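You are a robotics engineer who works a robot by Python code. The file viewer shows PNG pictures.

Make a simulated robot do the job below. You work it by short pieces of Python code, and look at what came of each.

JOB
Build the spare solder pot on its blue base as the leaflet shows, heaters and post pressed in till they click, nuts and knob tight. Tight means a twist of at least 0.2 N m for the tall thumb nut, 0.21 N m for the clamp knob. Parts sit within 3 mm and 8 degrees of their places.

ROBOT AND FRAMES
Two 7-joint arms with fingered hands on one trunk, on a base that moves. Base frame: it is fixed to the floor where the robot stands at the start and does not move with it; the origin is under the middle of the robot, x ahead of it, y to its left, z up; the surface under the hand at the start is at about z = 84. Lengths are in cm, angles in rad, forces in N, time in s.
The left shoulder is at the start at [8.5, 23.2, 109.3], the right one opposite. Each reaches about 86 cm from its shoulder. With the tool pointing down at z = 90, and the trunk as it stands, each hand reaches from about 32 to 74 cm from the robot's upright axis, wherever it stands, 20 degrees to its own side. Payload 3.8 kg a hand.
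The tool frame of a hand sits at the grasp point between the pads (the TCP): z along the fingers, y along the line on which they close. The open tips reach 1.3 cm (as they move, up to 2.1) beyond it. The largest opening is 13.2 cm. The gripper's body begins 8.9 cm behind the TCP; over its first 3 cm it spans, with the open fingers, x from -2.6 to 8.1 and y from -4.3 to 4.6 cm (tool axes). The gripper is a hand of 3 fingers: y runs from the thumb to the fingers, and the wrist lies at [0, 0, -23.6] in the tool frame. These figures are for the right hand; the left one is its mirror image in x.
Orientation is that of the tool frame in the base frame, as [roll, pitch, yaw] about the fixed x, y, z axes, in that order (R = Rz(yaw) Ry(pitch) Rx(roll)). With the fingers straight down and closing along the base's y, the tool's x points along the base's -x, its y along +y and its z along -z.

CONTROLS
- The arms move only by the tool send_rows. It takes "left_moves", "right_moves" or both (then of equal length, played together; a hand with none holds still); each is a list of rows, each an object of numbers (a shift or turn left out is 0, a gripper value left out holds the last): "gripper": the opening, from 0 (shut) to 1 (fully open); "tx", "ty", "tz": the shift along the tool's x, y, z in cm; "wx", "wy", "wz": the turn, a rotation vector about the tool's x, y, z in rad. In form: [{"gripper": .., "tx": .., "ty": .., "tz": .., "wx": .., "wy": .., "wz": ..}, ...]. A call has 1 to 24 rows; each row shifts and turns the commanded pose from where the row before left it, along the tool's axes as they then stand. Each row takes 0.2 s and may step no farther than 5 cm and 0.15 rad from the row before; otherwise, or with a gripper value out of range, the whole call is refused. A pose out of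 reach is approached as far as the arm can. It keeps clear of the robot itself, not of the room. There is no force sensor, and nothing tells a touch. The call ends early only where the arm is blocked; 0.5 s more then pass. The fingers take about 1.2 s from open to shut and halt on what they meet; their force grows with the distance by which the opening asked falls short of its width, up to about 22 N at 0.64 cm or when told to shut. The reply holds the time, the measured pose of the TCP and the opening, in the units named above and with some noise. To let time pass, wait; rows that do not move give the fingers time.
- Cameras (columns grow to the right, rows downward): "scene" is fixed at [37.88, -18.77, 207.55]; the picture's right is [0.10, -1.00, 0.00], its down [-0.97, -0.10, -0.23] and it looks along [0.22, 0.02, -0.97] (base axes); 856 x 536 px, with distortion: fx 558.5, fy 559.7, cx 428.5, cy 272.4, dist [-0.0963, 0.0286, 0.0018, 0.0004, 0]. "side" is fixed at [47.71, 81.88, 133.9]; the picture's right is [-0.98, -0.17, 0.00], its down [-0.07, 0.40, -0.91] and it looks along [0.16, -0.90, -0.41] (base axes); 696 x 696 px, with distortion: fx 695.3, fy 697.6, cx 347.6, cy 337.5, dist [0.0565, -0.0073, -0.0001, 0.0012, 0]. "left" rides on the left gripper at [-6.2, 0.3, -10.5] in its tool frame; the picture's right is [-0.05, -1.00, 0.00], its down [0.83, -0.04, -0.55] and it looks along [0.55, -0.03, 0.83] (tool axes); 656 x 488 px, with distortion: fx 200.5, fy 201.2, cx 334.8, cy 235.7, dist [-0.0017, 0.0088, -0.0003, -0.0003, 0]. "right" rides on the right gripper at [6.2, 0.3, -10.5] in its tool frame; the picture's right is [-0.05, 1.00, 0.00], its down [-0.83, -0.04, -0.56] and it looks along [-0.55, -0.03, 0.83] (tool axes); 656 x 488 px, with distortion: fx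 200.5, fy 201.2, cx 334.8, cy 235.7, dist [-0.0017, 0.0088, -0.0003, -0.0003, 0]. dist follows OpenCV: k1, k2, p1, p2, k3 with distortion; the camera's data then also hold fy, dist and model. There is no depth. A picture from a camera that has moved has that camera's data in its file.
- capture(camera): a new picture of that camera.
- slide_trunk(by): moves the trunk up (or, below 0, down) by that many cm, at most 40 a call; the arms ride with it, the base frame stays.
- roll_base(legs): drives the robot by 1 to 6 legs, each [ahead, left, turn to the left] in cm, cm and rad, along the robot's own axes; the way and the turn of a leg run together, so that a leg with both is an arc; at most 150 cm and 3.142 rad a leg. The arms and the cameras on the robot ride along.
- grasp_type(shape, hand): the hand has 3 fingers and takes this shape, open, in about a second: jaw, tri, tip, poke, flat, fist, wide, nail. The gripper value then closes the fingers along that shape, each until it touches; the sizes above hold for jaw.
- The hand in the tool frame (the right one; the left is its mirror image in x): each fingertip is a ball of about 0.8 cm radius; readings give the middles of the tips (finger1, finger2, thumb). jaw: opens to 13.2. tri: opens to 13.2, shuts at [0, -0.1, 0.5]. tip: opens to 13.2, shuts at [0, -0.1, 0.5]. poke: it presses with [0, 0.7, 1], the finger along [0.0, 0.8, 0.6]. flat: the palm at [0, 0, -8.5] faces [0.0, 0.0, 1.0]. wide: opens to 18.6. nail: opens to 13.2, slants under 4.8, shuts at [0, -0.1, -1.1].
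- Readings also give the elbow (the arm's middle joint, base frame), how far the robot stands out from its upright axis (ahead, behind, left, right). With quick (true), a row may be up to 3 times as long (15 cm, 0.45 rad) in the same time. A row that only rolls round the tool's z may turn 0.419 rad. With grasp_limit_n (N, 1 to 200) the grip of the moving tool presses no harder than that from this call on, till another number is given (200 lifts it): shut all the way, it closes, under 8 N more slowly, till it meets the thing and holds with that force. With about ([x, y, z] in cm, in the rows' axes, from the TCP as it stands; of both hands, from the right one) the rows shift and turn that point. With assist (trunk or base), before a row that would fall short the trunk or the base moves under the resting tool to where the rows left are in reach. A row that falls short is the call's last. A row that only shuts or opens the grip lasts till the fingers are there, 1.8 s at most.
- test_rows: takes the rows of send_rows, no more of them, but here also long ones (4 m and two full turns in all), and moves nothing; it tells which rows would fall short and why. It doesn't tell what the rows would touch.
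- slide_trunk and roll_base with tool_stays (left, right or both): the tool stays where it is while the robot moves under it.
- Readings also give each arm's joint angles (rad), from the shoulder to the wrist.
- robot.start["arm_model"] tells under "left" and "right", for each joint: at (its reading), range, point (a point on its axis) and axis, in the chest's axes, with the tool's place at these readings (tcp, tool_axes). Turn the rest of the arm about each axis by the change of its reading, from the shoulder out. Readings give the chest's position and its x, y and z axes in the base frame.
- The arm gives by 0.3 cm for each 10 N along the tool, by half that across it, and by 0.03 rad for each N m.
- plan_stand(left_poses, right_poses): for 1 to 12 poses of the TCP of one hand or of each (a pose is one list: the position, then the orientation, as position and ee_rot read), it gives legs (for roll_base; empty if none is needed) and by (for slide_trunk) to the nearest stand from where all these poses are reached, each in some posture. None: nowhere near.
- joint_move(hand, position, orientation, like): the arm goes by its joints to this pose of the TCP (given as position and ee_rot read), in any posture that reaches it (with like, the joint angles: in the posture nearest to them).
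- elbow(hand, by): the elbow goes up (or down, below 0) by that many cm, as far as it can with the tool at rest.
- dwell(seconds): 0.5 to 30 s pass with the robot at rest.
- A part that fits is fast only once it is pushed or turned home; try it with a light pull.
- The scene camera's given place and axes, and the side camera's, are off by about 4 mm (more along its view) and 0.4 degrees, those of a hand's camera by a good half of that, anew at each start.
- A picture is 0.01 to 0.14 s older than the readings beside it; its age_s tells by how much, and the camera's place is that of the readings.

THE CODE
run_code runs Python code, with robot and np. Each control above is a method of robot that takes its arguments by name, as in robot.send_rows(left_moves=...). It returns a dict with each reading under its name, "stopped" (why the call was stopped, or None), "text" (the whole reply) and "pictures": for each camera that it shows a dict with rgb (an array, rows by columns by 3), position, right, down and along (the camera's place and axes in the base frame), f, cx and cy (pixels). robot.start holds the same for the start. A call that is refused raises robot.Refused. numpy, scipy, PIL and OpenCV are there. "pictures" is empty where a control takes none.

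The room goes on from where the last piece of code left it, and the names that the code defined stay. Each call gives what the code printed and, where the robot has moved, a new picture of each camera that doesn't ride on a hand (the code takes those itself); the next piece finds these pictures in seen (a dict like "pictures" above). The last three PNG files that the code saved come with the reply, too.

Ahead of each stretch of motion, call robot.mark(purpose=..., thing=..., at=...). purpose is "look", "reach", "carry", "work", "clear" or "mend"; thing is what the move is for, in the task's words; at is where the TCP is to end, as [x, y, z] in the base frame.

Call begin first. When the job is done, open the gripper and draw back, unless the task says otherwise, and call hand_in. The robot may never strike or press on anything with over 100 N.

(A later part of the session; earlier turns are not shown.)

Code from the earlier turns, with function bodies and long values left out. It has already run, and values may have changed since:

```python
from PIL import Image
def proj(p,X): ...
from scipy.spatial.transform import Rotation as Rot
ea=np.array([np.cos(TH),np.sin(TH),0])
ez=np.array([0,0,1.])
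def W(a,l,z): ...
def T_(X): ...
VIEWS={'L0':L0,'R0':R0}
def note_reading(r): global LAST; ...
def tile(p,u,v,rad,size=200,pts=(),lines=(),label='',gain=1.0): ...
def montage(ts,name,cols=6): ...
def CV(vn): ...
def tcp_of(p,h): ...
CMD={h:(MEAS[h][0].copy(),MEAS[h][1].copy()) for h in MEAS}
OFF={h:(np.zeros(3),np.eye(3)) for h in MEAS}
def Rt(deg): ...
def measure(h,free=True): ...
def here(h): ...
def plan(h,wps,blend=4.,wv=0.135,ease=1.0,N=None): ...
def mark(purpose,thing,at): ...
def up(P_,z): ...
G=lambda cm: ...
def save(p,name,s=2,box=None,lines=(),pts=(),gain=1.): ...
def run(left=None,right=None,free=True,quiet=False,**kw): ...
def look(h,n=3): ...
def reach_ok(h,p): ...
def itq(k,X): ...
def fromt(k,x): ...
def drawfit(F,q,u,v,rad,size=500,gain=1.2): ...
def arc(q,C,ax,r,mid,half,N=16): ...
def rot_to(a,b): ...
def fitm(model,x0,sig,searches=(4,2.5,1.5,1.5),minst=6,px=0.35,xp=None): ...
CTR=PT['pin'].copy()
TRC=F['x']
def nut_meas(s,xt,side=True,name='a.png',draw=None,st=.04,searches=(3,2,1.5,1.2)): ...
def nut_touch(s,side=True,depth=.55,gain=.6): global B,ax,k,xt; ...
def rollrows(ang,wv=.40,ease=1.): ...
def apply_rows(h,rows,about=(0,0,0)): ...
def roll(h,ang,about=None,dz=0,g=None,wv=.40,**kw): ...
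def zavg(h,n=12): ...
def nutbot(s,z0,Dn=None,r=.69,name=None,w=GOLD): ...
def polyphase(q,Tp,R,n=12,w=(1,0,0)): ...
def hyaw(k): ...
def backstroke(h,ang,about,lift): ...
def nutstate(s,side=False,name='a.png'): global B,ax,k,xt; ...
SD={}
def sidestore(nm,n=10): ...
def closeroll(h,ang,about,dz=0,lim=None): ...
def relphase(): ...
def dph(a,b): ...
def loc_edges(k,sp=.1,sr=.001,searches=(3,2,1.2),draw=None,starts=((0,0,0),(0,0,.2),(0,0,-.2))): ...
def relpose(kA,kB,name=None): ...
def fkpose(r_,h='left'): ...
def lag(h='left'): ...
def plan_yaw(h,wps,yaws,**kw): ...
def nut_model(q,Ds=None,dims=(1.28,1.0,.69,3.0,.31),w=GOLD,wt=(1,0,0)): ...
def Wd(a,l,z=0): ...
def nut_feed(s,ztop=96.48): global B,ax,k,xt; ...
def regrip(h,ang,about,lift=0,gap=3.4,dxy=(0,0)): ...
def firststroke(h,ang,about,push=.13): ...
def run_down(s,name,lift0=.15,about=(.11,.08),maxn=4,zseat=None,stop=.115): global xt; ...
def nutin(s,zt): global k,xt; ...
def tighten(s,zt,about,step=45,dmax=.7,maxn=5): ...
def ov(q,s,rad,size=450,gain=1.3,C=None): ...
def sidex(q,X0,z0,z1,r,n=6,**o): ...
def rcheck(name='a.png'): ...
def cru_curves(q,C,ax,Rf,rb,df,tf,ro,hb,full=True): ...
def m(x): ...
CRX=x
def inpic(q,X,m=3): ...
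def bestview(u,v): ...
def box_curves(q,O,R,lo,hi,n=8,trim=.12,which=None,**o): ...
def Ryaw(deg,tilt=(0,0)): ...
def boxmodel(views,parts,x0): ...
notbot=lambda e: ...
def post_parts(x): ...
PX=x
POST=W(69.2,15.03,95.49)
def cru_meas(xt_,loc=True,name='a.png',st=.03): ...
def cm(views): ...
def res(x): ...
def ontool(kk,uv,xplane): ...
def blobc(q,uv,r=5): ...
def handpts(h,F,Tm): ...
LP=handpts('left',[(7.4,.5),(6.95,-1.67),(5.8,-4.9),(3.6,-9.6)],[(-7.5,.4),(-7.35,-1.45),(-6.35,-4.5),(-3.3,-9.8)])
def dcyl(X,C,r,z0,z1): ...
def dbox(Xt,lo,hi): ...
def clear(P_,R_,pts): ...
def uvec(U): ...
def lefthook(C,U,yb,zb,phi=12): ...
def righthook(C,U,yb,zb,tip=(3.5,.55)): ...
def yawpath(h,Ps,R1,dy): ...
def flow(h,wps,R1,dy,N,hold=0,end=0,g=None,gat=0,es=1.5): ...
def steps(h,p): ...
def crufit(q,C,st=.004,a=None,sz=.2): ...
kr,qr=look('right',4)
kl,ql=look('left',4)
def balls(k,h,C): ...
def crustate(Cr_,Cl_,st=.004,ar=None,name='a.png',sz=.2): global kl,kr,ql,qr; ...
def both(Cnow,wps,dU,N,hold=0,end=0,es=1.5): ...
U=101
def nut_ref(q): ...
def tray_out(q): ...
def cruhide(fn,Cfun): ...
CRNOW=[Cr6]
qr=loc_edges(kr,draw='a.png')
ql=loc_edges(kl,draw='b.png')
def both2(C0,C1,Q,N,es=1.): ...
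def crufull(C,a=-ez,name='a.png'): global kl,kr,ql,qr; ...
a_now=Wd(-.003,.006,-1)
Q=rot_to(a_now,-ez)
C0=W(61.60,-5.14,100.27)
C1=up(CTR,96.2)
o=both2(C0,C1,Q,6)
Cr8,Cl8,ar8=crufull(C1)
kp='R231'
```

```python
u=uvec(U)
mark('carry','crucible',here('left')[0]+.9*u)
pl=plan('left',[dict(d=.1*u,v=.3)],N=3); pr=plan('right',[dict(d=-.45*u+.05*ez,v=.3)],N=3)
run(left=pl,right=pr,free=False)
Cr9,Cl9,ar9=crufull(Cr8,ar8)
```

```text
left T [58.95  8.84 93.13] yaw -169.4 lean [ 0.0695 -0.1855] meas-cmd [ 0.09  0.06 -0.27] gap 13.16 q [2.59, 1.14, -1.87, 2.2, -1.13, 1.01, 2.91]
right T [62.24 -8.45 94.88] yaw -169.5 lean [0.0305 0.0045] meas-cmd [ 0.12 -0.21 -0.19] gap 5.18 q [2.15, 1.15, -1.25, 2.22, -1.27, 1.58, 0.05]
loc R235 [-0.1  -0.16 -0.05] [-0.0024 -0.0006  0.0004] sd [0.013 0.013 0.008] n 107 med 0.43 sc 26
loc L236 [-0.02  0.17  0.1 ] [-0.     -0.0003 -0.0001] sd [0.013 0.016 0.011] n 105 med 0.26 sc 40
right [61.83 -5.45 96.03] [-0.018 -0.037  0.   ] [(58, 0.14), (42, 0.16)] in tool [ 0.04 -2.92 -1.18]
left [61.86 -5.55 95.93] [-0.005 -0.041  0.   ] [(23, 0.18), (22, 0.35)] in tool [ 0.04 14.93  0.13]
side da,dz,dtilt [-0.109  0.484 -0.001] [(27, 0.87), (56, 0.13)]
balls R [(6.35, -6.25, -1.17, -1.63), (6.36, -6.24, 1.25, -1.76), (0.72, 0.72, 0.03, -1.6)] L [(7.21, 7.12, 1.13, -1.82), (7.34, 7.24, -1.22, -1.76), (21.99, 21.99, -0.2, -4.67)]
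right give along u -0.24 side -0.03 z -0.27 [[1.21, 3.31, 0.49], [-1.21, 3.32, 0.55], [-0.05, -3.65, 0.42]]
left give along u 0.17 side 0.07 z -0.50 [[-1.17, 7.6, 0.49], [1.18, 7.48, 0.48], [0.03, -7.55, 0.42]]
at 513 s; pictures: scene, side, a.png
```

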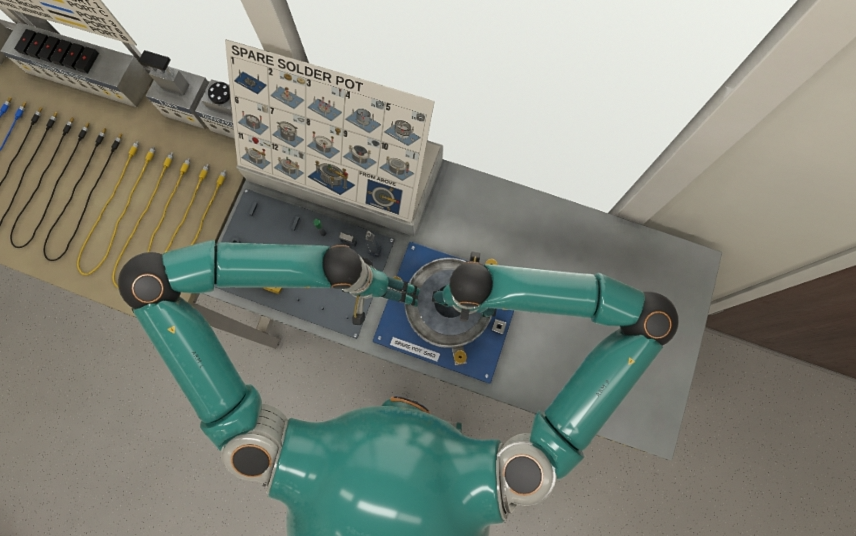

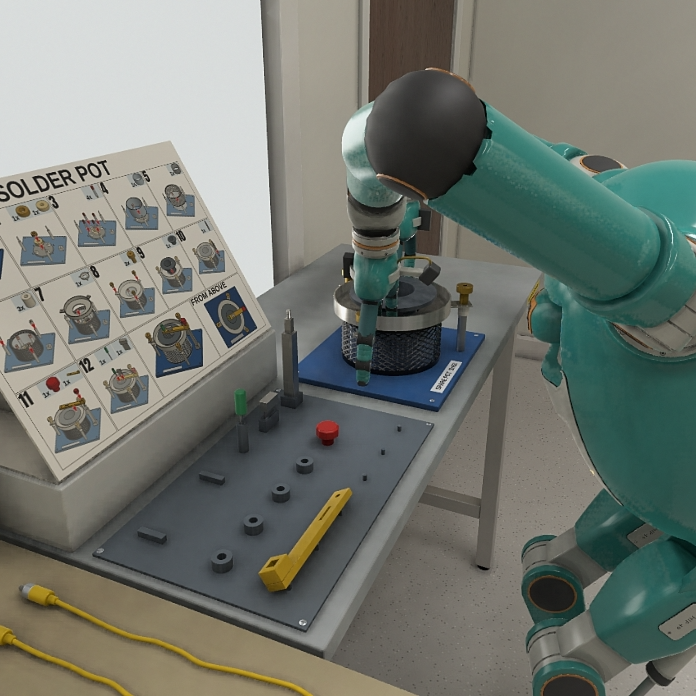

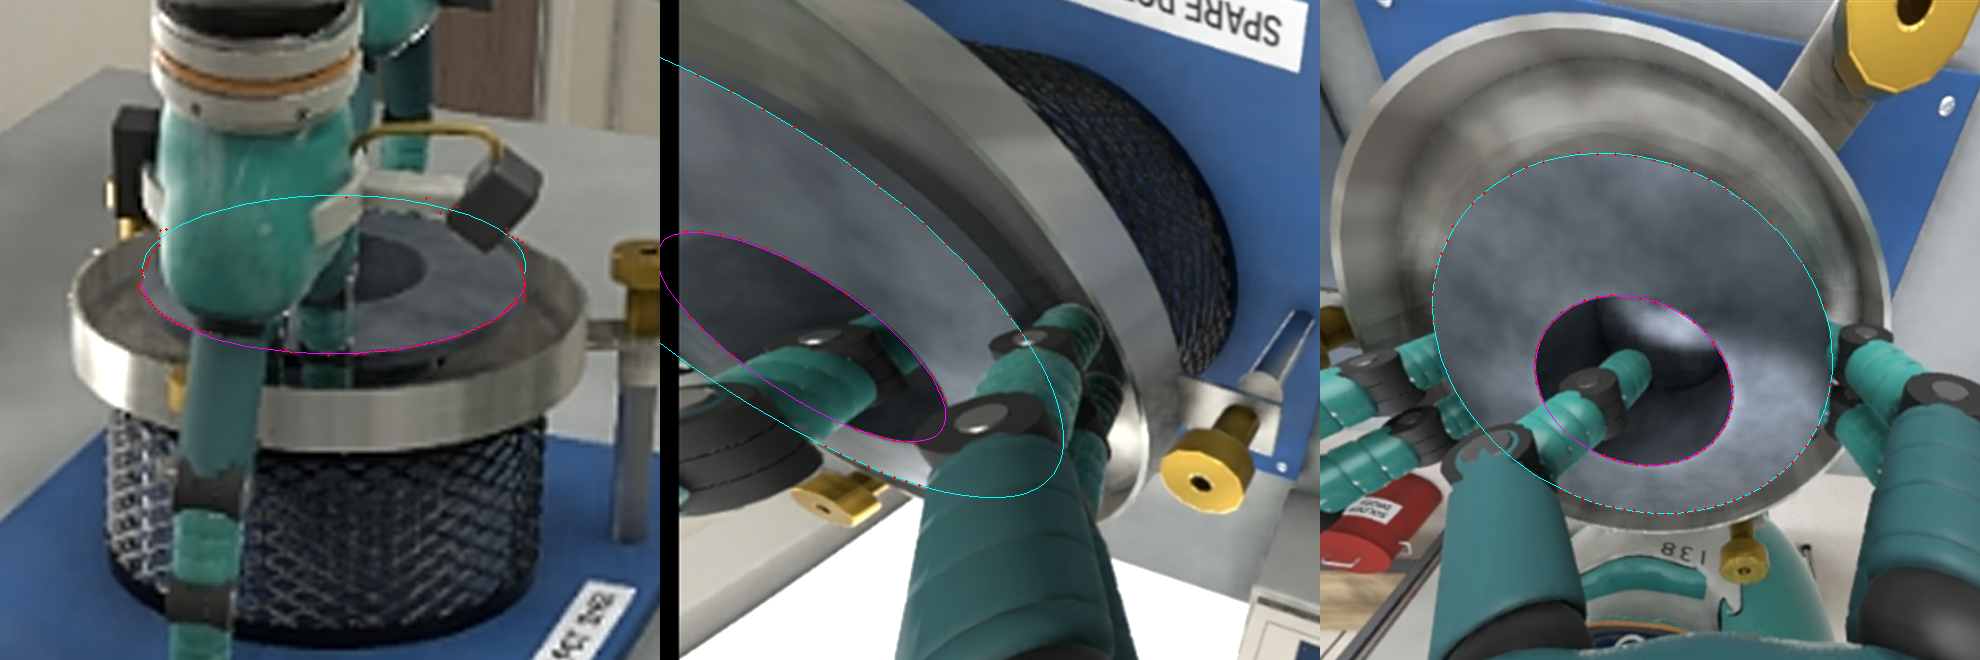

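```python
save(qr,'a.png',4,box=(160,170,500,330),gain=1.3)
for nm,uv,xp in(('thumb DIP',(246.4,233.5),.9),('thumb PIP',(195,268),1.05),('f DIP',(419.5,202.5),1.95),('f PIP',(474,234),2.1)):
    t=ontool(kr,uv,xp); t[0]=0; X=fromt(kr,t); print(nm,t,'u %.2f z %.2f'%((X-Cr9)@u,X[2]-Cr9[2]))
print(LP.shape)
```

```text
thumb DIP [ 0.   -4.41 -1.86] u 1.49 z 0.68
thumb PIP [ 0.   -5.49 -4.55] u 2.57 z 3.37
f DIP [ 0.    4.5  -1.37] u -7.42 z 0.20
f PIP [ 0.    5.34 -4.51] u -8.26 z 3.34
(105, 4)
at 513 s; pictures: a.png
```

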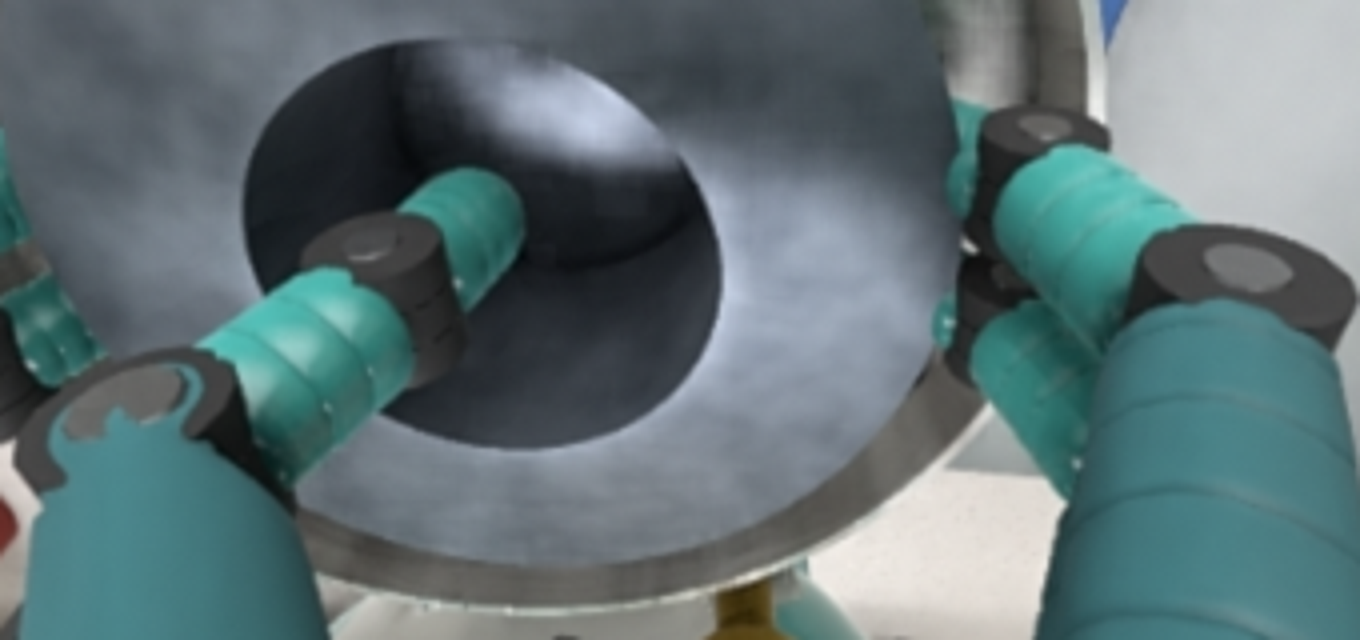

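```python
GW=lambda cm:cm/18.6
def seq(h,ds,gs=None):
    P0,R0=CMD[h]; out=[]
    for i,d in enumerate(ds):
        P0=P0+d; out.append((P0,R0,None if gs is None else gs[i]))
    return out
cs=Wd(-.1,.38)   # common shift
pr=seq('right',[.3*u+cs/4,.3*u+cs/4,.05*u+cs/4,cs/4],[None,GW(5.3+.65),GW(5.3+1.3),None])
pl=seq('left',[cs/4+.11*ez]*4)
run(left=pl,right=pr,free=False)
Cr10,Cl10,ar10=crufull(up(CTR,96.15),-ez)
```

```text
left T [59.    9.13 93.7 ] yaw -169.5 lean [ 0.069  -0.1848] meas-cmd [ 0.24 -0.04 -0.14] gap 13.15 q [2.59, 1.16, -1.86, 2.2, -1.12, 1.02, 2.9]
right T [62.15 -7.28 94.84] yaw -169.5 lean [0.029  0.0029] meas-cmd [ 0.25 -0.06 -0.23] gap 6.89 q [2.15, 1.11, -1.25, 2.2, -1.27, 1.58, 0.07]
loc R237 [-0.01 -0.04 -0.06] [-0.002  -0.0006 -0.0002] sd [0.015 0.012 0.007] n 123 med 0.35 sc 29
loc L238 [0.07 0.   0.1 ] [ 0.0002  0.0002 -0.0003] sd [0.014 0.017 0.012] n 91 med 0.24 sc 41
right [61.69 -5.03 95.95] [0.007 0.018 0.   ] [(58, 0.2), (41, 0.12)] in tool [-0.07 -2.27 -1.07]
left [61.69 -5.15 95.85] [0.017 0.011 0.   ] [(26, 0.2), (35, 0.2)] in tool [ 0.   14.74  0.63]
side da,dz,dtilt [-0.02   0.193 -0.041] [(28, 0.81), (48, 0.21)]
balls R [(6.67, -6.54, -1.34, -1.53), (6.79, -6.67, 1.24, -1.65), (1.98, 1.98, -0.14, -1.47)] L [(7.3, 7.21, 1.13, -1.43), (7.32, 7.21, -1.27, -1.25), (21.91, 21.91, -0.26, -4.13)]
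right give along u -0.12 side -0.20 z -0.31 [[1.29, 4.25, 0.5], [-1.29, 4.41, 0.55], [0.02, -4.25, 0.39]]
left give along u 0.04 side -0.06 z -0.37 [[-1.21, 7.41, 0.59], [1.2, 7.42, 0.49], [0.03, -7.55, 0.42]]
at 514 s; pictures: scene, side, a.png
```

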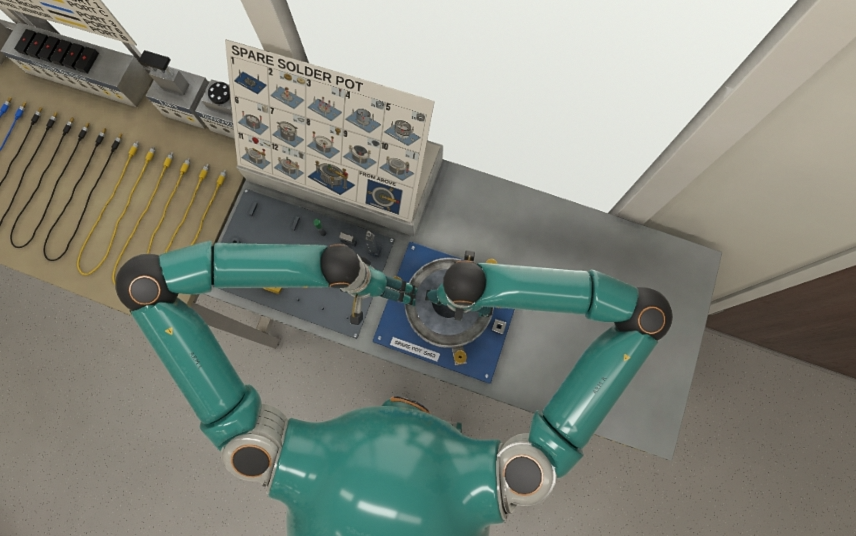

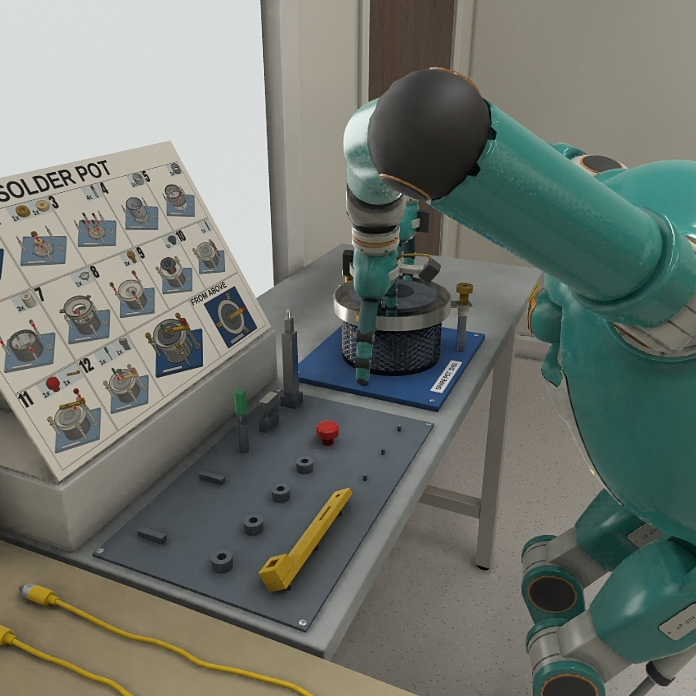

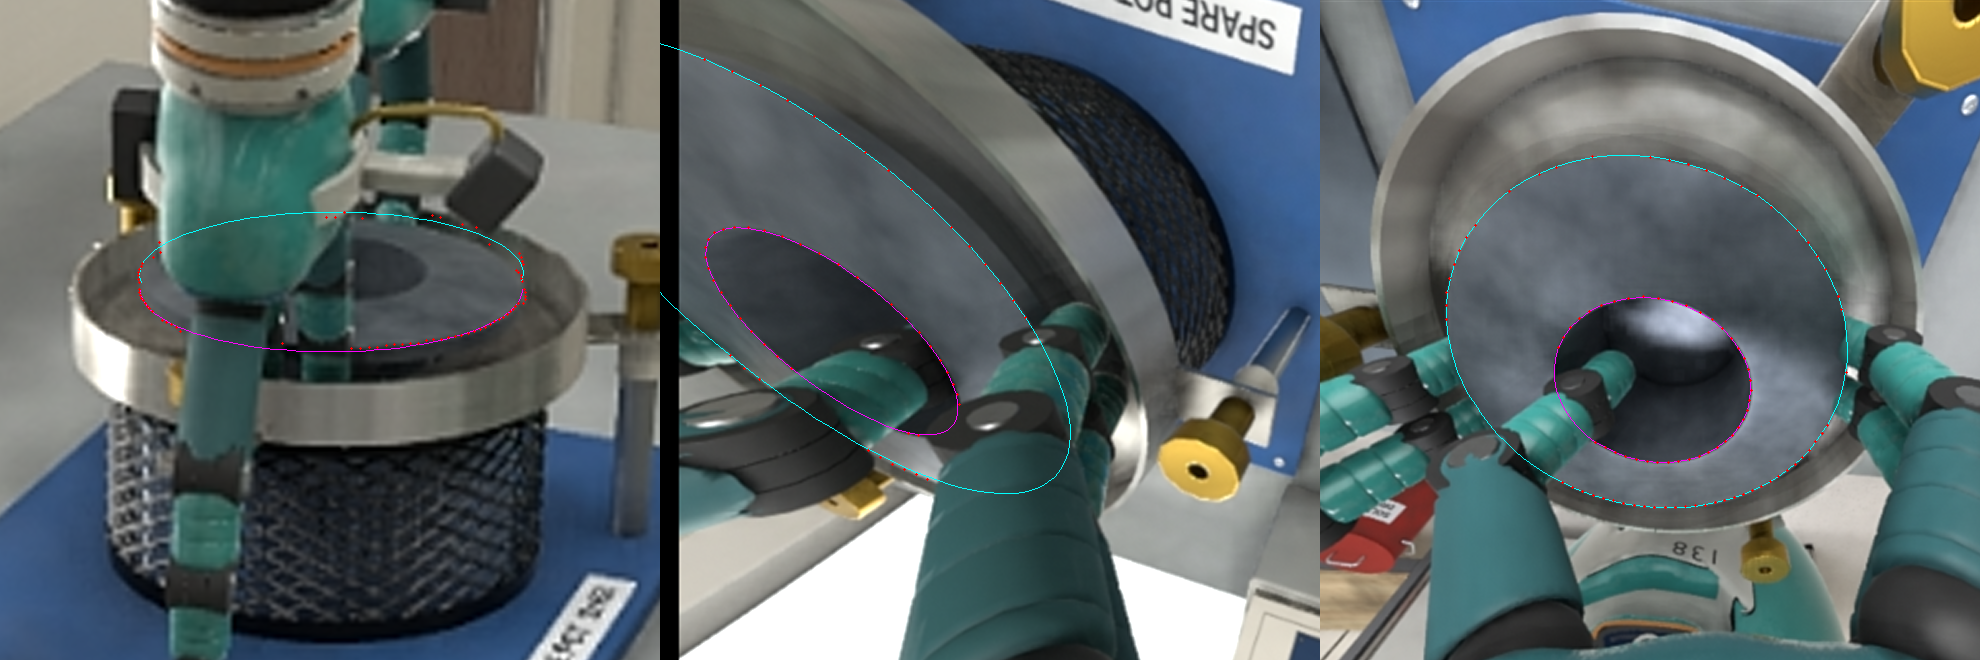

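```python
pr=seq('right',[-.2*u-.03*ez,-.2*u-.03*ez,-.03*u],[GW(7.3),None,None])
pl=seq('left',[-.04*u-.11*ez]*3)
run(left=pl,right=pr,free=False)
Cr11,Cl11,ar11=crufull(up(CTR,95.55),-ez)
```

```text
left T [59.1   8.94 93.38] yaw -169.5 lean [ 0.0714 -0.1848] meas-cmd [ 0.32 -0.11 -0.13] gap 13.16 q [2.59, 1.15, -1.86, 2.2, -1.13, 1.01, 2.91]
right T [62.1  -7.89 94.92] yaw -169.5 lean [0.031  0.0026] meas-cmd [ 0.12 -0.24 -0.1 ] gap 7.53 q [2.15, 1.13, -1.25, 2.21, -1.27, 1.58, 0.07]
loc R239 [-0.03 -0.2  -0.07] [-0.002  -0.0002  0.0004] sd [0.014 0.013 0.007] n 110 med 0.45 sc 24
loc L240 [-0.05  0.01  0.05] [ 0.0003 -0.0006 -0.0007] sd [0.013 0.016 0.011] n 100 med 0.3 sc 40
right [61.75 -5.52 95.55] [-0.005  0.063  0.   ] [(60, 0.17), (39, 0.13)] in tool [-0.07 -2.36 -0.66]
left [61.76 -5.6  95.43] [0.002 0.059 0.   ] [(24, 0.18), (34, 0.2)] in tool [-0.08 14.83  0.84]
side da,dz,dtilt [ 0.039  0.201 -0.038] [(23, 0.58), (45, 0.13)]
balls R [(7.06, -6.94, -1.3, -1.14), (7.19, -7.11, 1.12, -1.08), (2.24, 2.23, -0.1, -1.08)] L [(7.34, 7.26, 1.07, -1.1), (7.4, 7.28, -1.32, -1.07), (22.03, 22.03, -0.32, -3.96)]
right give along u -0.27 side -0.03 z -0.17 [[1.25, 4.56, 0.54], [-1.16, 4.75, 0.41], [-0.02, -4.6, 0.41]]
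left give along u -0.04 side -0.12 z -0.35 [[-1.21, 7.51, 0.46], [1.18, 7.47, 0.51], [0.03, -7.55, 0.42]]
at 515 s; pictures: scene, side, a.png
```

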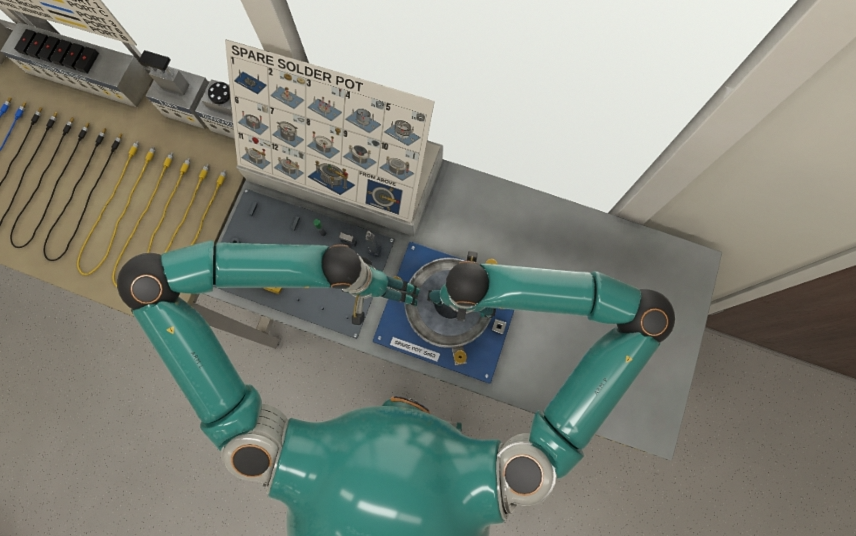

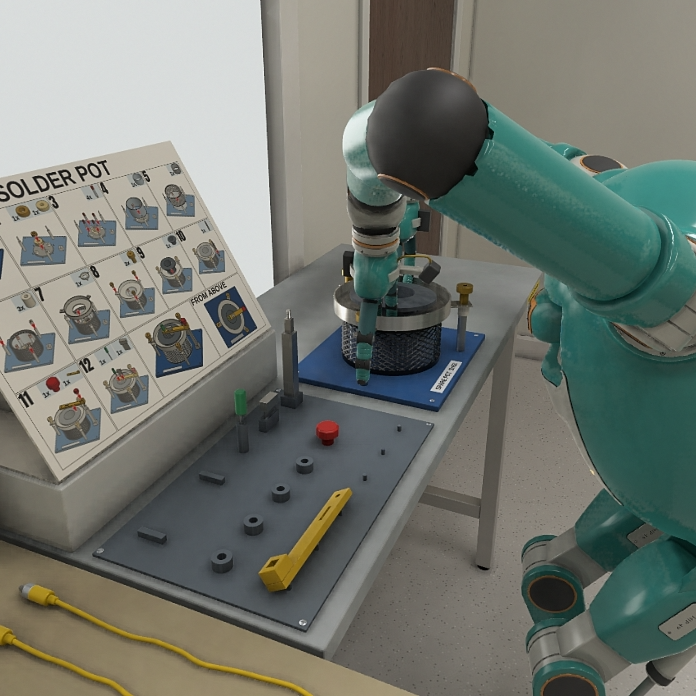

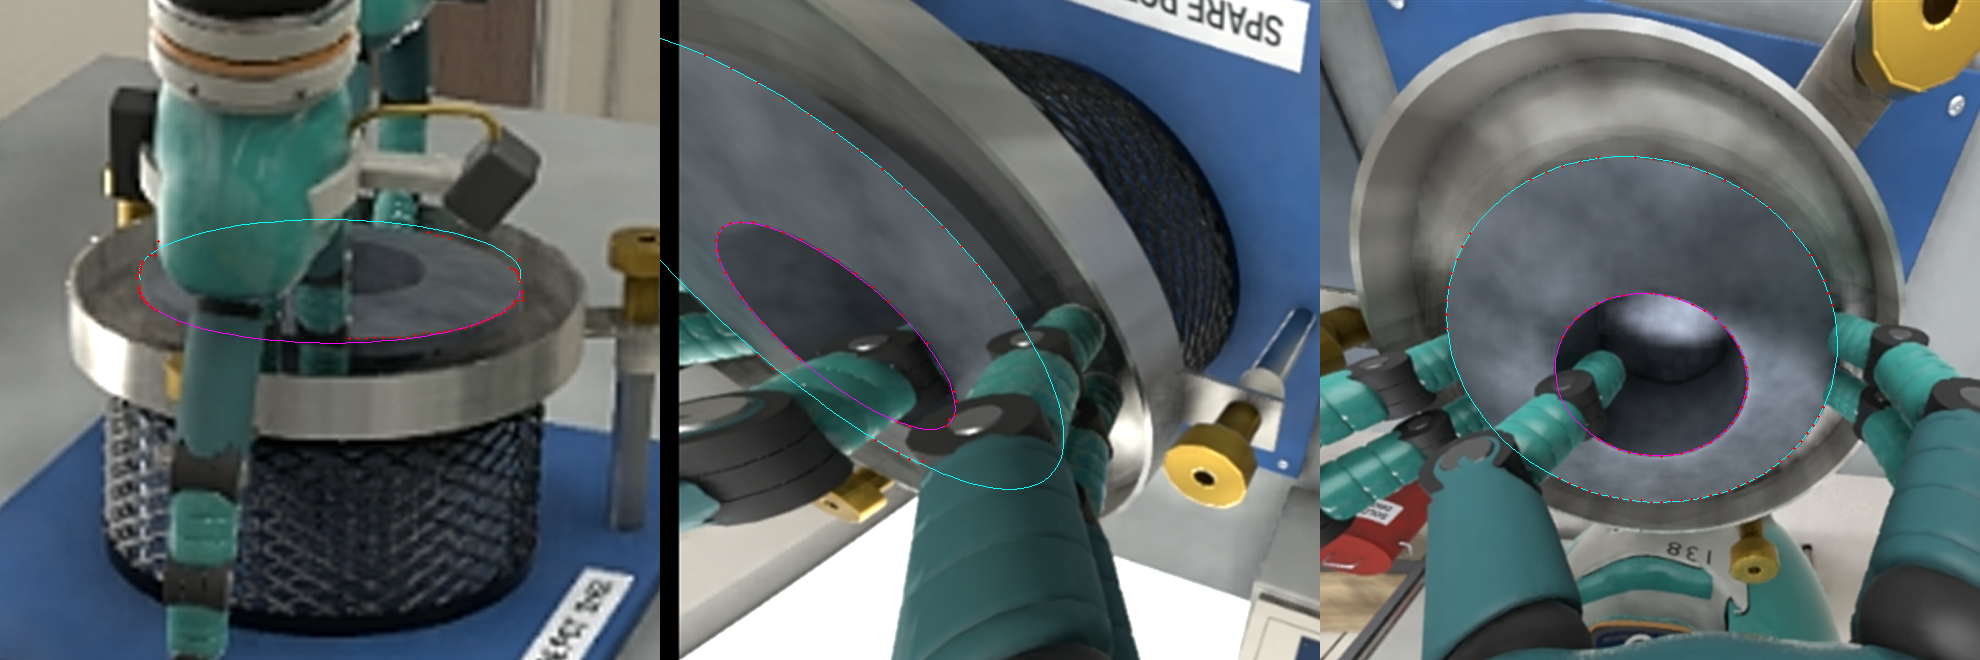

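```python
P0,R0=CMD['left']; B=P0+R0@np.array([0,7.45,.5]); pl=[]
for s in(.2,.45,.7,.9,1.):
    Q=Rot.from_rotvec(-np.cross(ez,u)*np.radians(4)*s).as_matrix(); pl.append((B+(.85*u-.12*ez)*s+Q@(P0-B),Q@R0,None))
print(T_((pl[-1][1]@ez)))
mark('carry','crucible',pl[-1][0]+OFF['left'][0])
run(left=pl,free=False)
Cr12,Cl12,ar12=crufull(up(CTR,95.1),-ez)
```

```text
[ 0.0617924  -0.13722386 -0.9886108 ]
left T [58.84  9.86 94.05] yaw -169.0 lean [ 0.0591 -0.1376] meas-cmd [ 0.23 -0.08  0.14] gap 13.17 q [2.63, 1.14, -1.88, 2.18, -1.1, 1.05, 2.9]
loc R241 [-0.02 -0.12 -0.12] [-0.002   0.     -0.0001] sd [0.016 0.016 0.008] n 111 med 0.44 sc 27
loc L242 [-0.12  0.05  0.07] [-0.     -0.0012 -0.0003] sd [0.014 0.017 0.012] n 98 med 0.28 sc 40
right [61.74 -5.06 95.2 ] [-0.007  0.003  0.   ] [(67, 0.15), (43, 0.19)] in tool [-0.01 -2.65 -0.13]
left [61.76 -5.1  95.11] [-0.    -0.003  0.   ] [(24, 0.13), (31, 0.3)] in tool [-0.08 15.09  1.18]
side da,dz,dtilt [-0.095 -0.041  0.017] [(39, 0.12), (37, 0.39)]
balls R [(7.27, -7.17, -1.17, -0.55), (7.22, -7.1, 1.27, -0.6), (1.95, 1.95, -0.02, -0.55)] L [(7.62, 7.54, 1.08, -0.39), (7.57, 7.47, -1.25, -0.45), (22.51, 22.51, -0.13, -2.59)]
right give along u -0.09 side -0.06 z -0.05 [[1.21, 4.51, 0.5], [-1.23, 4.46, 0.47], [-0.02, -4.6, 0.41]]
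left give along u 0.00 side -0.04 z -0.09 [[-1.15, 7.58, 0.41], [1.18, 7.64, 0.56], [0.03, -7.55, 0.42]]
at 516 s; pictures: scene, side, a.png
```

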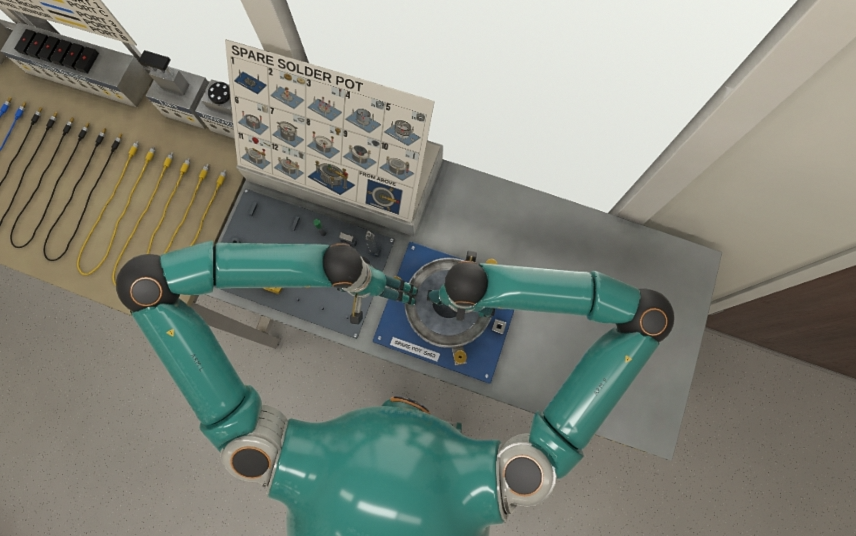

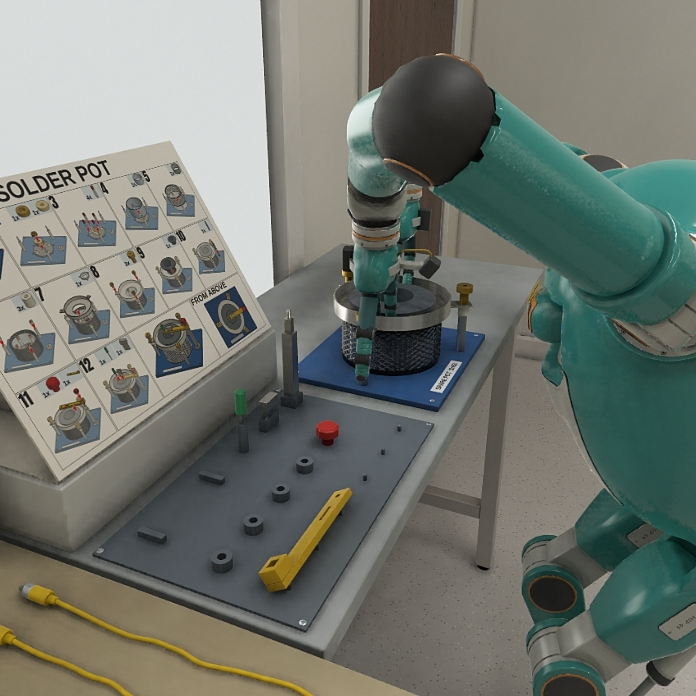

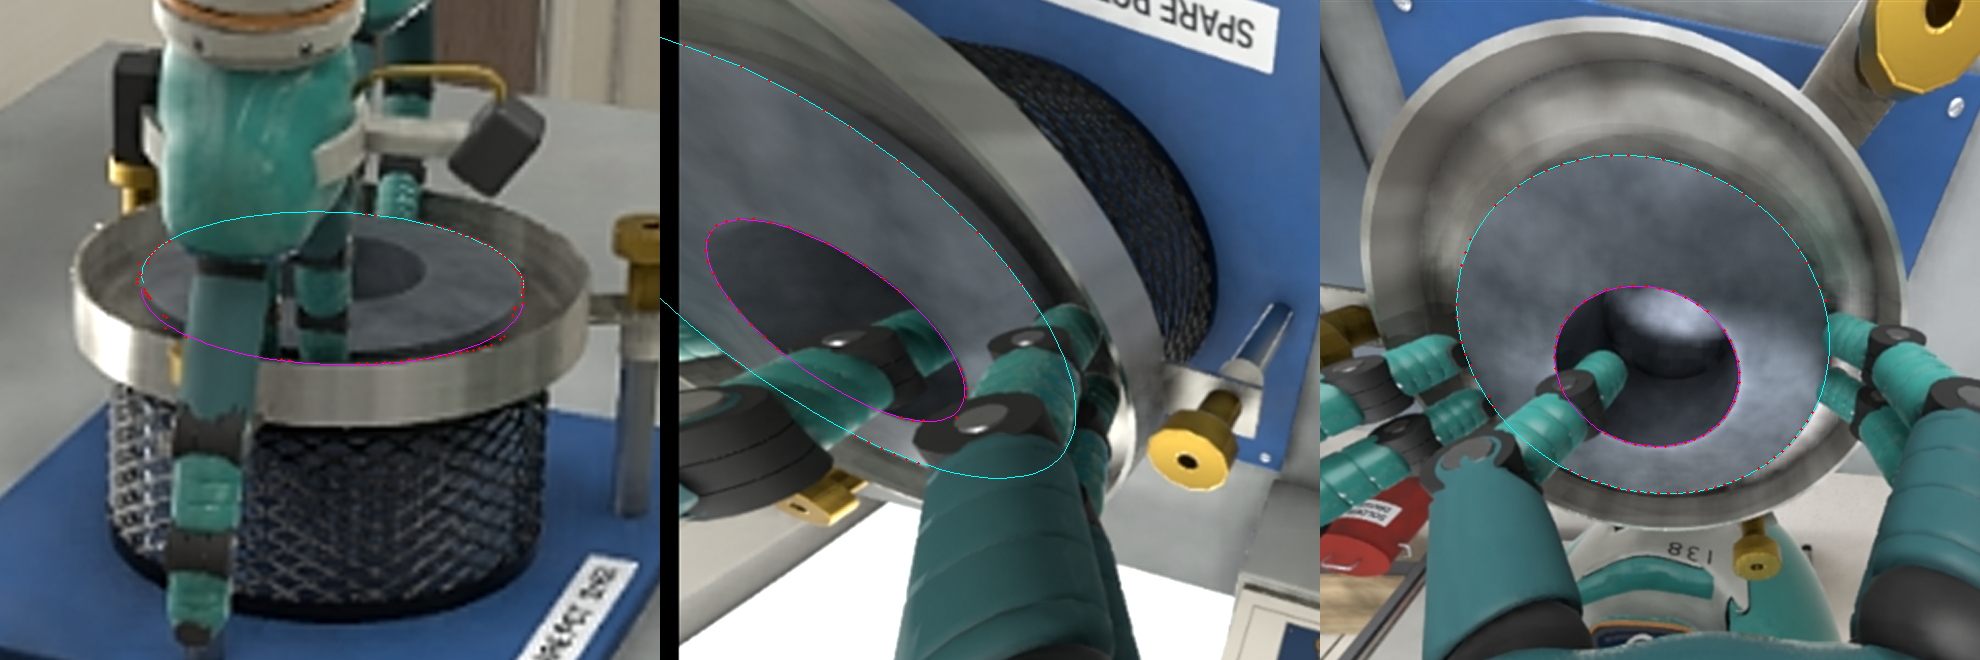

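```python
SOCK=W(61.75,-16.97,86.5)
def camview(h,P_,R_):
    q=dict(VIEWS[kr if h=='right' else kl]); P0,R0=tcp_of(q,h); Q=R_@R0.T
    q['position']=P_+Q@(np.array(q['position'])-P0)
    for n in('right','down','along'): q[n]=Q@np.array(q[n])
    return q
def rpark(az,dist,zc,tilt,target=SOCK,dyaw=0):
    e=Wd(np.cos(np.radians(az)),np.sin(np.radians(az))); cam=up(target+dist*e,zc); R_=Rt(az+180+dyaw)
    R_=Rot.from_rotvec(np.radians(-tilt)*R_[:,1]).as_matrix()@R_
    return cam-R_@np.array([6.2,.3,-10.5]),R_
for az,dist,zc,tilt,dyaw in((-30,18,100,20,0),(-28,17.5,100,20,15),(-25,18,100.5,22,10)):
    P_,R_=rpark(az,dist,zc,tilt,dyaw=dyaw); q=camview('right',P_,R_)
    print(np.round(T_(P_),1),np.round(T_(R_[:,2]),2),'socket',proj(q,SOCK).round(),'top',proj(q,up(SOCK,99.4)).round(),'knob top',proj(q,up(SOCK,101.5)).round(),'thumb',np.round(T_(P_+R_@[0,-7.5,.4]),1),clear(P_,R_,LP))
print(T_(POST),PX)
```

```text
[ 69.3 -21.   92.3] [-0.3   0.17 -0.94] socket [341. 234.] top [347. 373.] knob top [348. 412.] thumb [ 73.  -14.4  91.9] {'tray': 4.4, 'nuts': 1.0, 'base': 6.0, 'stand': 20.0, 'table': 6.5, 'post': 27.7}
[ 68.1 -22.8  92.3] [-0.33  0.08 -0.94] socket [299. 229.] top [282. 375.] knob top [278. 415.] thumb [ 69.6 -15.4  91.9] {'tray': 2.8, 'nuts': 1.9, 'base': 6.0, 'stand': 21.6, 'table': 6.5, 'post': 28.4}
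[ 68.8 -21.8  93.1] [-0.36  0.1  -0.93] socket [312. 223.] top [305. 356.] knob top [303. 391.] thumb [ 70.6 -14.5  92.7] {'tray': 2.7, 'nuts': 0.8, 'base': 6.9, 'stand': 20.5, 'table': 7.3, 'post': 27.5}
[69.2  15.03 95.49] [70.78604961 -2.06207928 -0.39419948  0.78515317 95.48649045  0.46768639
 97.54825879  1.16756352 85.84565423]
at 516 s; pictures: none, as the robot has not moved
```

```python
RP=LP.copy(); RP[:,0]*=-1
def handpts(gap,left=True):
    t=gap/2+.8; pts=[]
    k=(t-3.4)/4.; dip=4.55+k*3.1; pip=5.45+k*1.7
    for x,sg in((1.2,1),(-1.2,1),(0,-1)):
        ch=[(t,.5,.8),(dip,-1.6,.95),(pip,-4.6,1.25),(3.,-9.,1.4)]
        for (y0,z0,r0),(y1,z1,r1) in zip(ch[:-1],ch[1:]):
            for s in np.linspace(0,1,5): pts.append((x,sg*(y0+(y1-y0)*s),z0+(z1-z0)*s,r0+(r1-r0)*s))
    body=LP[LP[:,2]<-8.4]; P_=np.r_[np.array(pts),body]
    if not left: P_=P_*[-1,1,1,1]
    return P_
def hh(Pa,Ra,pa,Pb,Rb,pb):
    A=Pa+pa[:,:3]@Ra.T; B=Pb+pb[:,:3]@Rb.T; return round(float((np.linalg.norm(A[:,None]-B[None],axis=2)-pa[:,3][:,None]-pb[:,3][None]).min()),1)
for az,dist,zc,tilt,dyaw in((-35,19,100,20,15),(-35,20,100,20,22),(-30,20,100.5,22,22),(-40,20,100,20,22),(-25,21,100,22,22)):
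    P_,R_=rpark(az,dist,zc,tilt,dyaw=dyaw); q=camview('right',P_,R_)
    print(np.round(T_(P_),1),np.round(T_(R_[:,2]),2),'socket',proj(q,SOCK).round(),'top',proj(q,up(SOCK,99.4)).round(),'thumb',np.round(T_(P_+R_@[0,-7.5,.4]),1),clear(P_,R_,RP),[hh(P_,R_,RP,up(SOCK,z),Rt(ps),handpts(5.)) for z,ps in((95,90),(98,-90),(101,0),(101,45))])
print(np.round(LP[LP[:,2]<-8.4],1)[::4])
```

```text
[ 68.6 -24.4  92.3] [-0.32  0.12 -0.94] socket [298. 237.] top [282. 375.] thumb [ 71.  -17.3  91.9] {'tray': 5.1, 'nuts': 3.5, 'base': 6.0, 'stand': 23.1, 'table': 6.5, 'post': 30.3} [3.7, 3.1, 7.1, 4.6]
[ 69.  -26.   92.3] [-0.33  0.08 -0.94] socket [276. 239.] top [250. 376.] thumb [ 70.6 -18.7  91.9] {'tray': 6.0, 'nuts': 5.0, 'base': 6.0, 'stand': 24.6, 'table': 6.5, 'post': 31.7} [4.0, 4.0, 7.8, 5.0]
[ 69.5 -25.3  93.1] [-0.37  0.05 -0.93] socket [276. 229.] top [253. 359.] thumb [ 70.4 -17.9  92.7] {'tray': 5.3, 'nuts': 4.1, 'base': 6.9, 'stand': 23.7, 'table': 7.3, 'post': 30.9} [3.4, 3.7, 8.1, 5.0]
[ 68.2 -26.6  92.3] [-0.33  0.11 -0.94] socket [276. 239.] top [250. 376.] thumb [ 70.4 -19.5  91.9] {'tray': 6.6, 'nuts': 5.7, 'base': 6.0, 'stand': 25.4, 'table': 6.5, 'post': 32.5} [4.2, 4.3, 7.5, 4.9]
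[ 71.1 -25.   92.6] [-0.37  0.02 -0.93] socket [275. 237.] top [251. 367.] thumb [ 71.4 -17.5  92.2] {'tray': 5.5, 'nuts': 3.7, 'base': 6.4, 'stand': 23.2, 'table': 6.8, 'post': 30.6} [4.4, 4.6, 8.7, 6.3]
[[-1.2  4.  -8.7  1.2]
 [ 0.  -3.9 -8.7  1.2]
 [ 2.6 -1.3 -8.9  0. ]
 [ 2.6  4.6 -8.9  0. ]
 [ 1.3  0.1 -8.9  0. ]
 [-0.1 -4.3 -8.9  0. ]
 [-0.1  1.6 -8.9  0. ]
 [-1.4 -2.8 -8.9  0. ]
 [-1.4  3.1 -8.9  0. ]
 [-2.7 -1.3 -8.9  0. ]
 [-2.7  4.6 -8.9  0. ]
 [-4.1  2.4 -8.9  0. ]
 [-5.4  2.4 -8.9  0. ]
 [-6.8  2.4 -8.9  0. ]
 [-8.1  2.4 -8.9  0. ]]
at 516 s; pictures: none, as the robot has not moved
```

```python
measure('left',True); measure('right',True)
PP,RPK=rpark(-32,20,100.3,22,dyaw=20)
pl=flow('left',[dict(d=.1*u+2.2*ez,v=1.5,b=1),dict(d=.6*u+4.5*ez,v=3,b=3),dict(p=W(64,13,103.5),v=3,b=3),dict(p=W(69.2,15.03,101.5),v=2)],Rt(90),-101,17,hold=3,g=G(4.4),gat=4)
Pn=here('right')[0]
pr=flow('right',[dict(d=-.3*u+1.0*ez,v=1.,b=.5),dict(d=-.4*u+3.5*ez,v=2.5,b=2),dict(p=W(66,-23,98.5),v=3,b=3),dict(p=PP,v=2.5)],RPK,-23,17,hold=6,g=GW(13.2),gat=5)
print(steps('left',pl),steps('right',pr),reach_ok('left',pl),reach_ok('right',pr))
for i,(a,b) in enumerate(zip(pl,pr)):
    Pa,Ra=a[0]+OFF['left'][0],OFF['left'][1]@a[1]; Pb,Rb=b[0]+OFF['right'][0],OFF['right'][1]@b[1]
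    ca=clear(Pa,Ra,LP if i<7 else handpts(4.4)); cb=clear(Pb,Rb,handpts(7.4,False) if i<6 else RP)
    print(np.round(T_(Pa),1),ca['tray'],ca['nuts'],ca['post'],ca['stand'],'|',np.round(T_(Pb),1),cb['tray'],cb['nuts'],cb['base'],hh(Pa,Ra,LP,Pb,Rb,RP))
```

```text
(np.float64(1.46), np.float64(0.14)) (np.float64(1.84), np.float64(0.059)) True True
[58.8  9.9 94.4] -0.9 0.7 8.8 13.3 | [62.1 -7.8 95.3] -1.0 4.9 9.0 1.6
[58.8  9.9 95.1] -0.2 1.0 9.1 13.3 | [62.1 -7.9 95.9] -0.4 5.1 9.6 1.7
[58.8  9.9 95.9] 0.5 1.3 9.6 13.3 | [62.2 -8.1 97.3] 0.9 5.5 10.9 2.0
[58.8 10.  97. ] 1.6 1.8 9.4 13.6 | [62.3 -8.5 98.7] 2.4 5.8 12.4 2.4
[58.8 10.2 98.4] 3.0 3.0 8.6 14.4 | [ 62.6 -10.   99.4] 3.0 6.2 13.1 3.9
[59.  10.5 99.8] 4.4 4.3 7.5 13.5 | [ 63.1 -11.8  99.3] 2.9 6.6 13.0 6.1
[ 59.7  11.  101. ] 5.6 5.1 6.0 12.2 | [ 63.6 -13.5  99.2] 2.9 8.6 12.9 8.5
[ 60.8  11.5 101.8] 7.1 4.8 5.7 10.6 | [ 64.  -15.3  99. ] 2.9 7.3 12.9 11.2
[ 62.   12.1 102.4] 7.9 5.5 4.5 8.9 | [ 64.5 -17.1  98.9] 2.8 6.2 12.9 13.9
[ 63.3  12.6 102.8] 8.6 6.0 3.6 7.3 | [ 64.9 -18.9  98.8] 2.7 5.4 12.8 16.8
[ 64.4  13.1 102.9] 9.0 6.3 3.0 5.7 | [ 65.4 -20.6  98.6] 2.6 5.0 12.7 19.7
[ 65.3  13.5 102.9] 9.3 6.5 2.7 4.3 | [ 66.  -22.3  98.1] 2.4 4.8 12.1 22.5
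[ 66.2  13.9 102.6] 9.6 6.7 2.5 3.1 | [ 66.7 -23.3  97.2] 2.5 4.5 11.2 25.0
[ 67.1  14.2 102.3] 9.9 6.9 2.2 1.9 | [ 67.5 -24.   96. ] 3.1 4.3 10.0 27.2
[ 67.9  14.5 102. ] 10.3 7.2 2.0 0.9 | [ 68.2 -24.5  94.8] 4.0 3.8 8.7 29.2
[ 68.8  14.9 101.7] 10.8 7.8 2.0 -0.0 | [ 68.9 -25.   93.5] 5.0 3.9 7.3 31.3
[ 69.2  15.  101.5] 11.0 8.0 2.1 -0.4 | [ 69.3 -25.3  92.9] 5.4 4.1 6.7 32.2
at 516 s; pictures: scene, side
```

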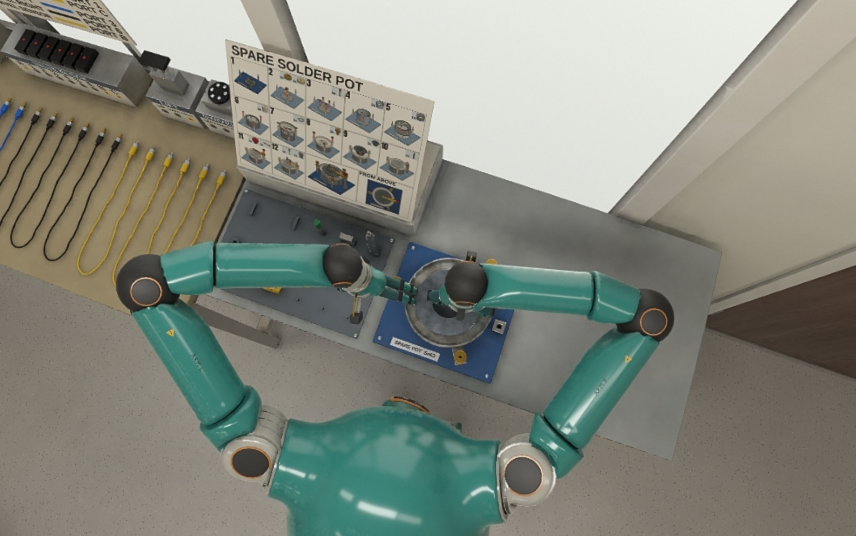

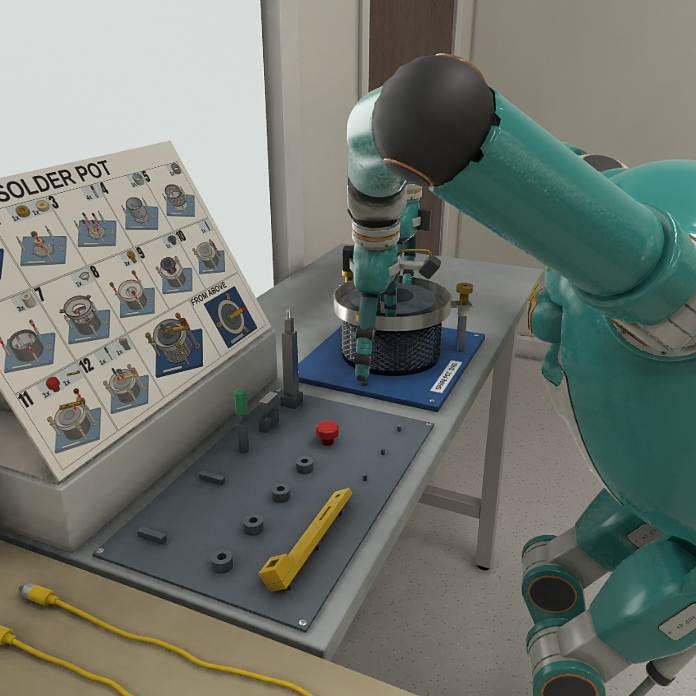

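```python
mark('clear','crucible',pl[5][0]+OFF['left'][0])
mark('reach','post',W(69.2,15.03,101.5))
run(left=pl,right=pr)
kl,ql=look('left',5); kr,qr=look('right',6); qs=sidestore('aftercru')
im=Image.new('RGB',(1968,732)); im.paste(save(ql,None,1.5),(0,0)); im.paste(save(qr,None,1.5),(984,0)); im.save('a.png'); print(kl,kr)
```

```text
left T [ 69.18  15.01 101.54] yaw 89.8 lean [0.0051 0.0025] meas-cmd [ 0.21 -0.11  0.18] gap 4.36 q [2.46, 1.01, -1.59, 1.61, -1.1, 1.58, 0.85]
right T [ 69.25 -25.11  92.88] yaw 169.5 lean [-0.3736  0.08  ] meas-cmd [0.06 0.09 0.01] gap 13.17 q [1.92, 1.56, -1.32, 1.84, -0.99, 1.7, -0.38]
L243 R244
at 520 s; pictures: scene, side, a.png
```

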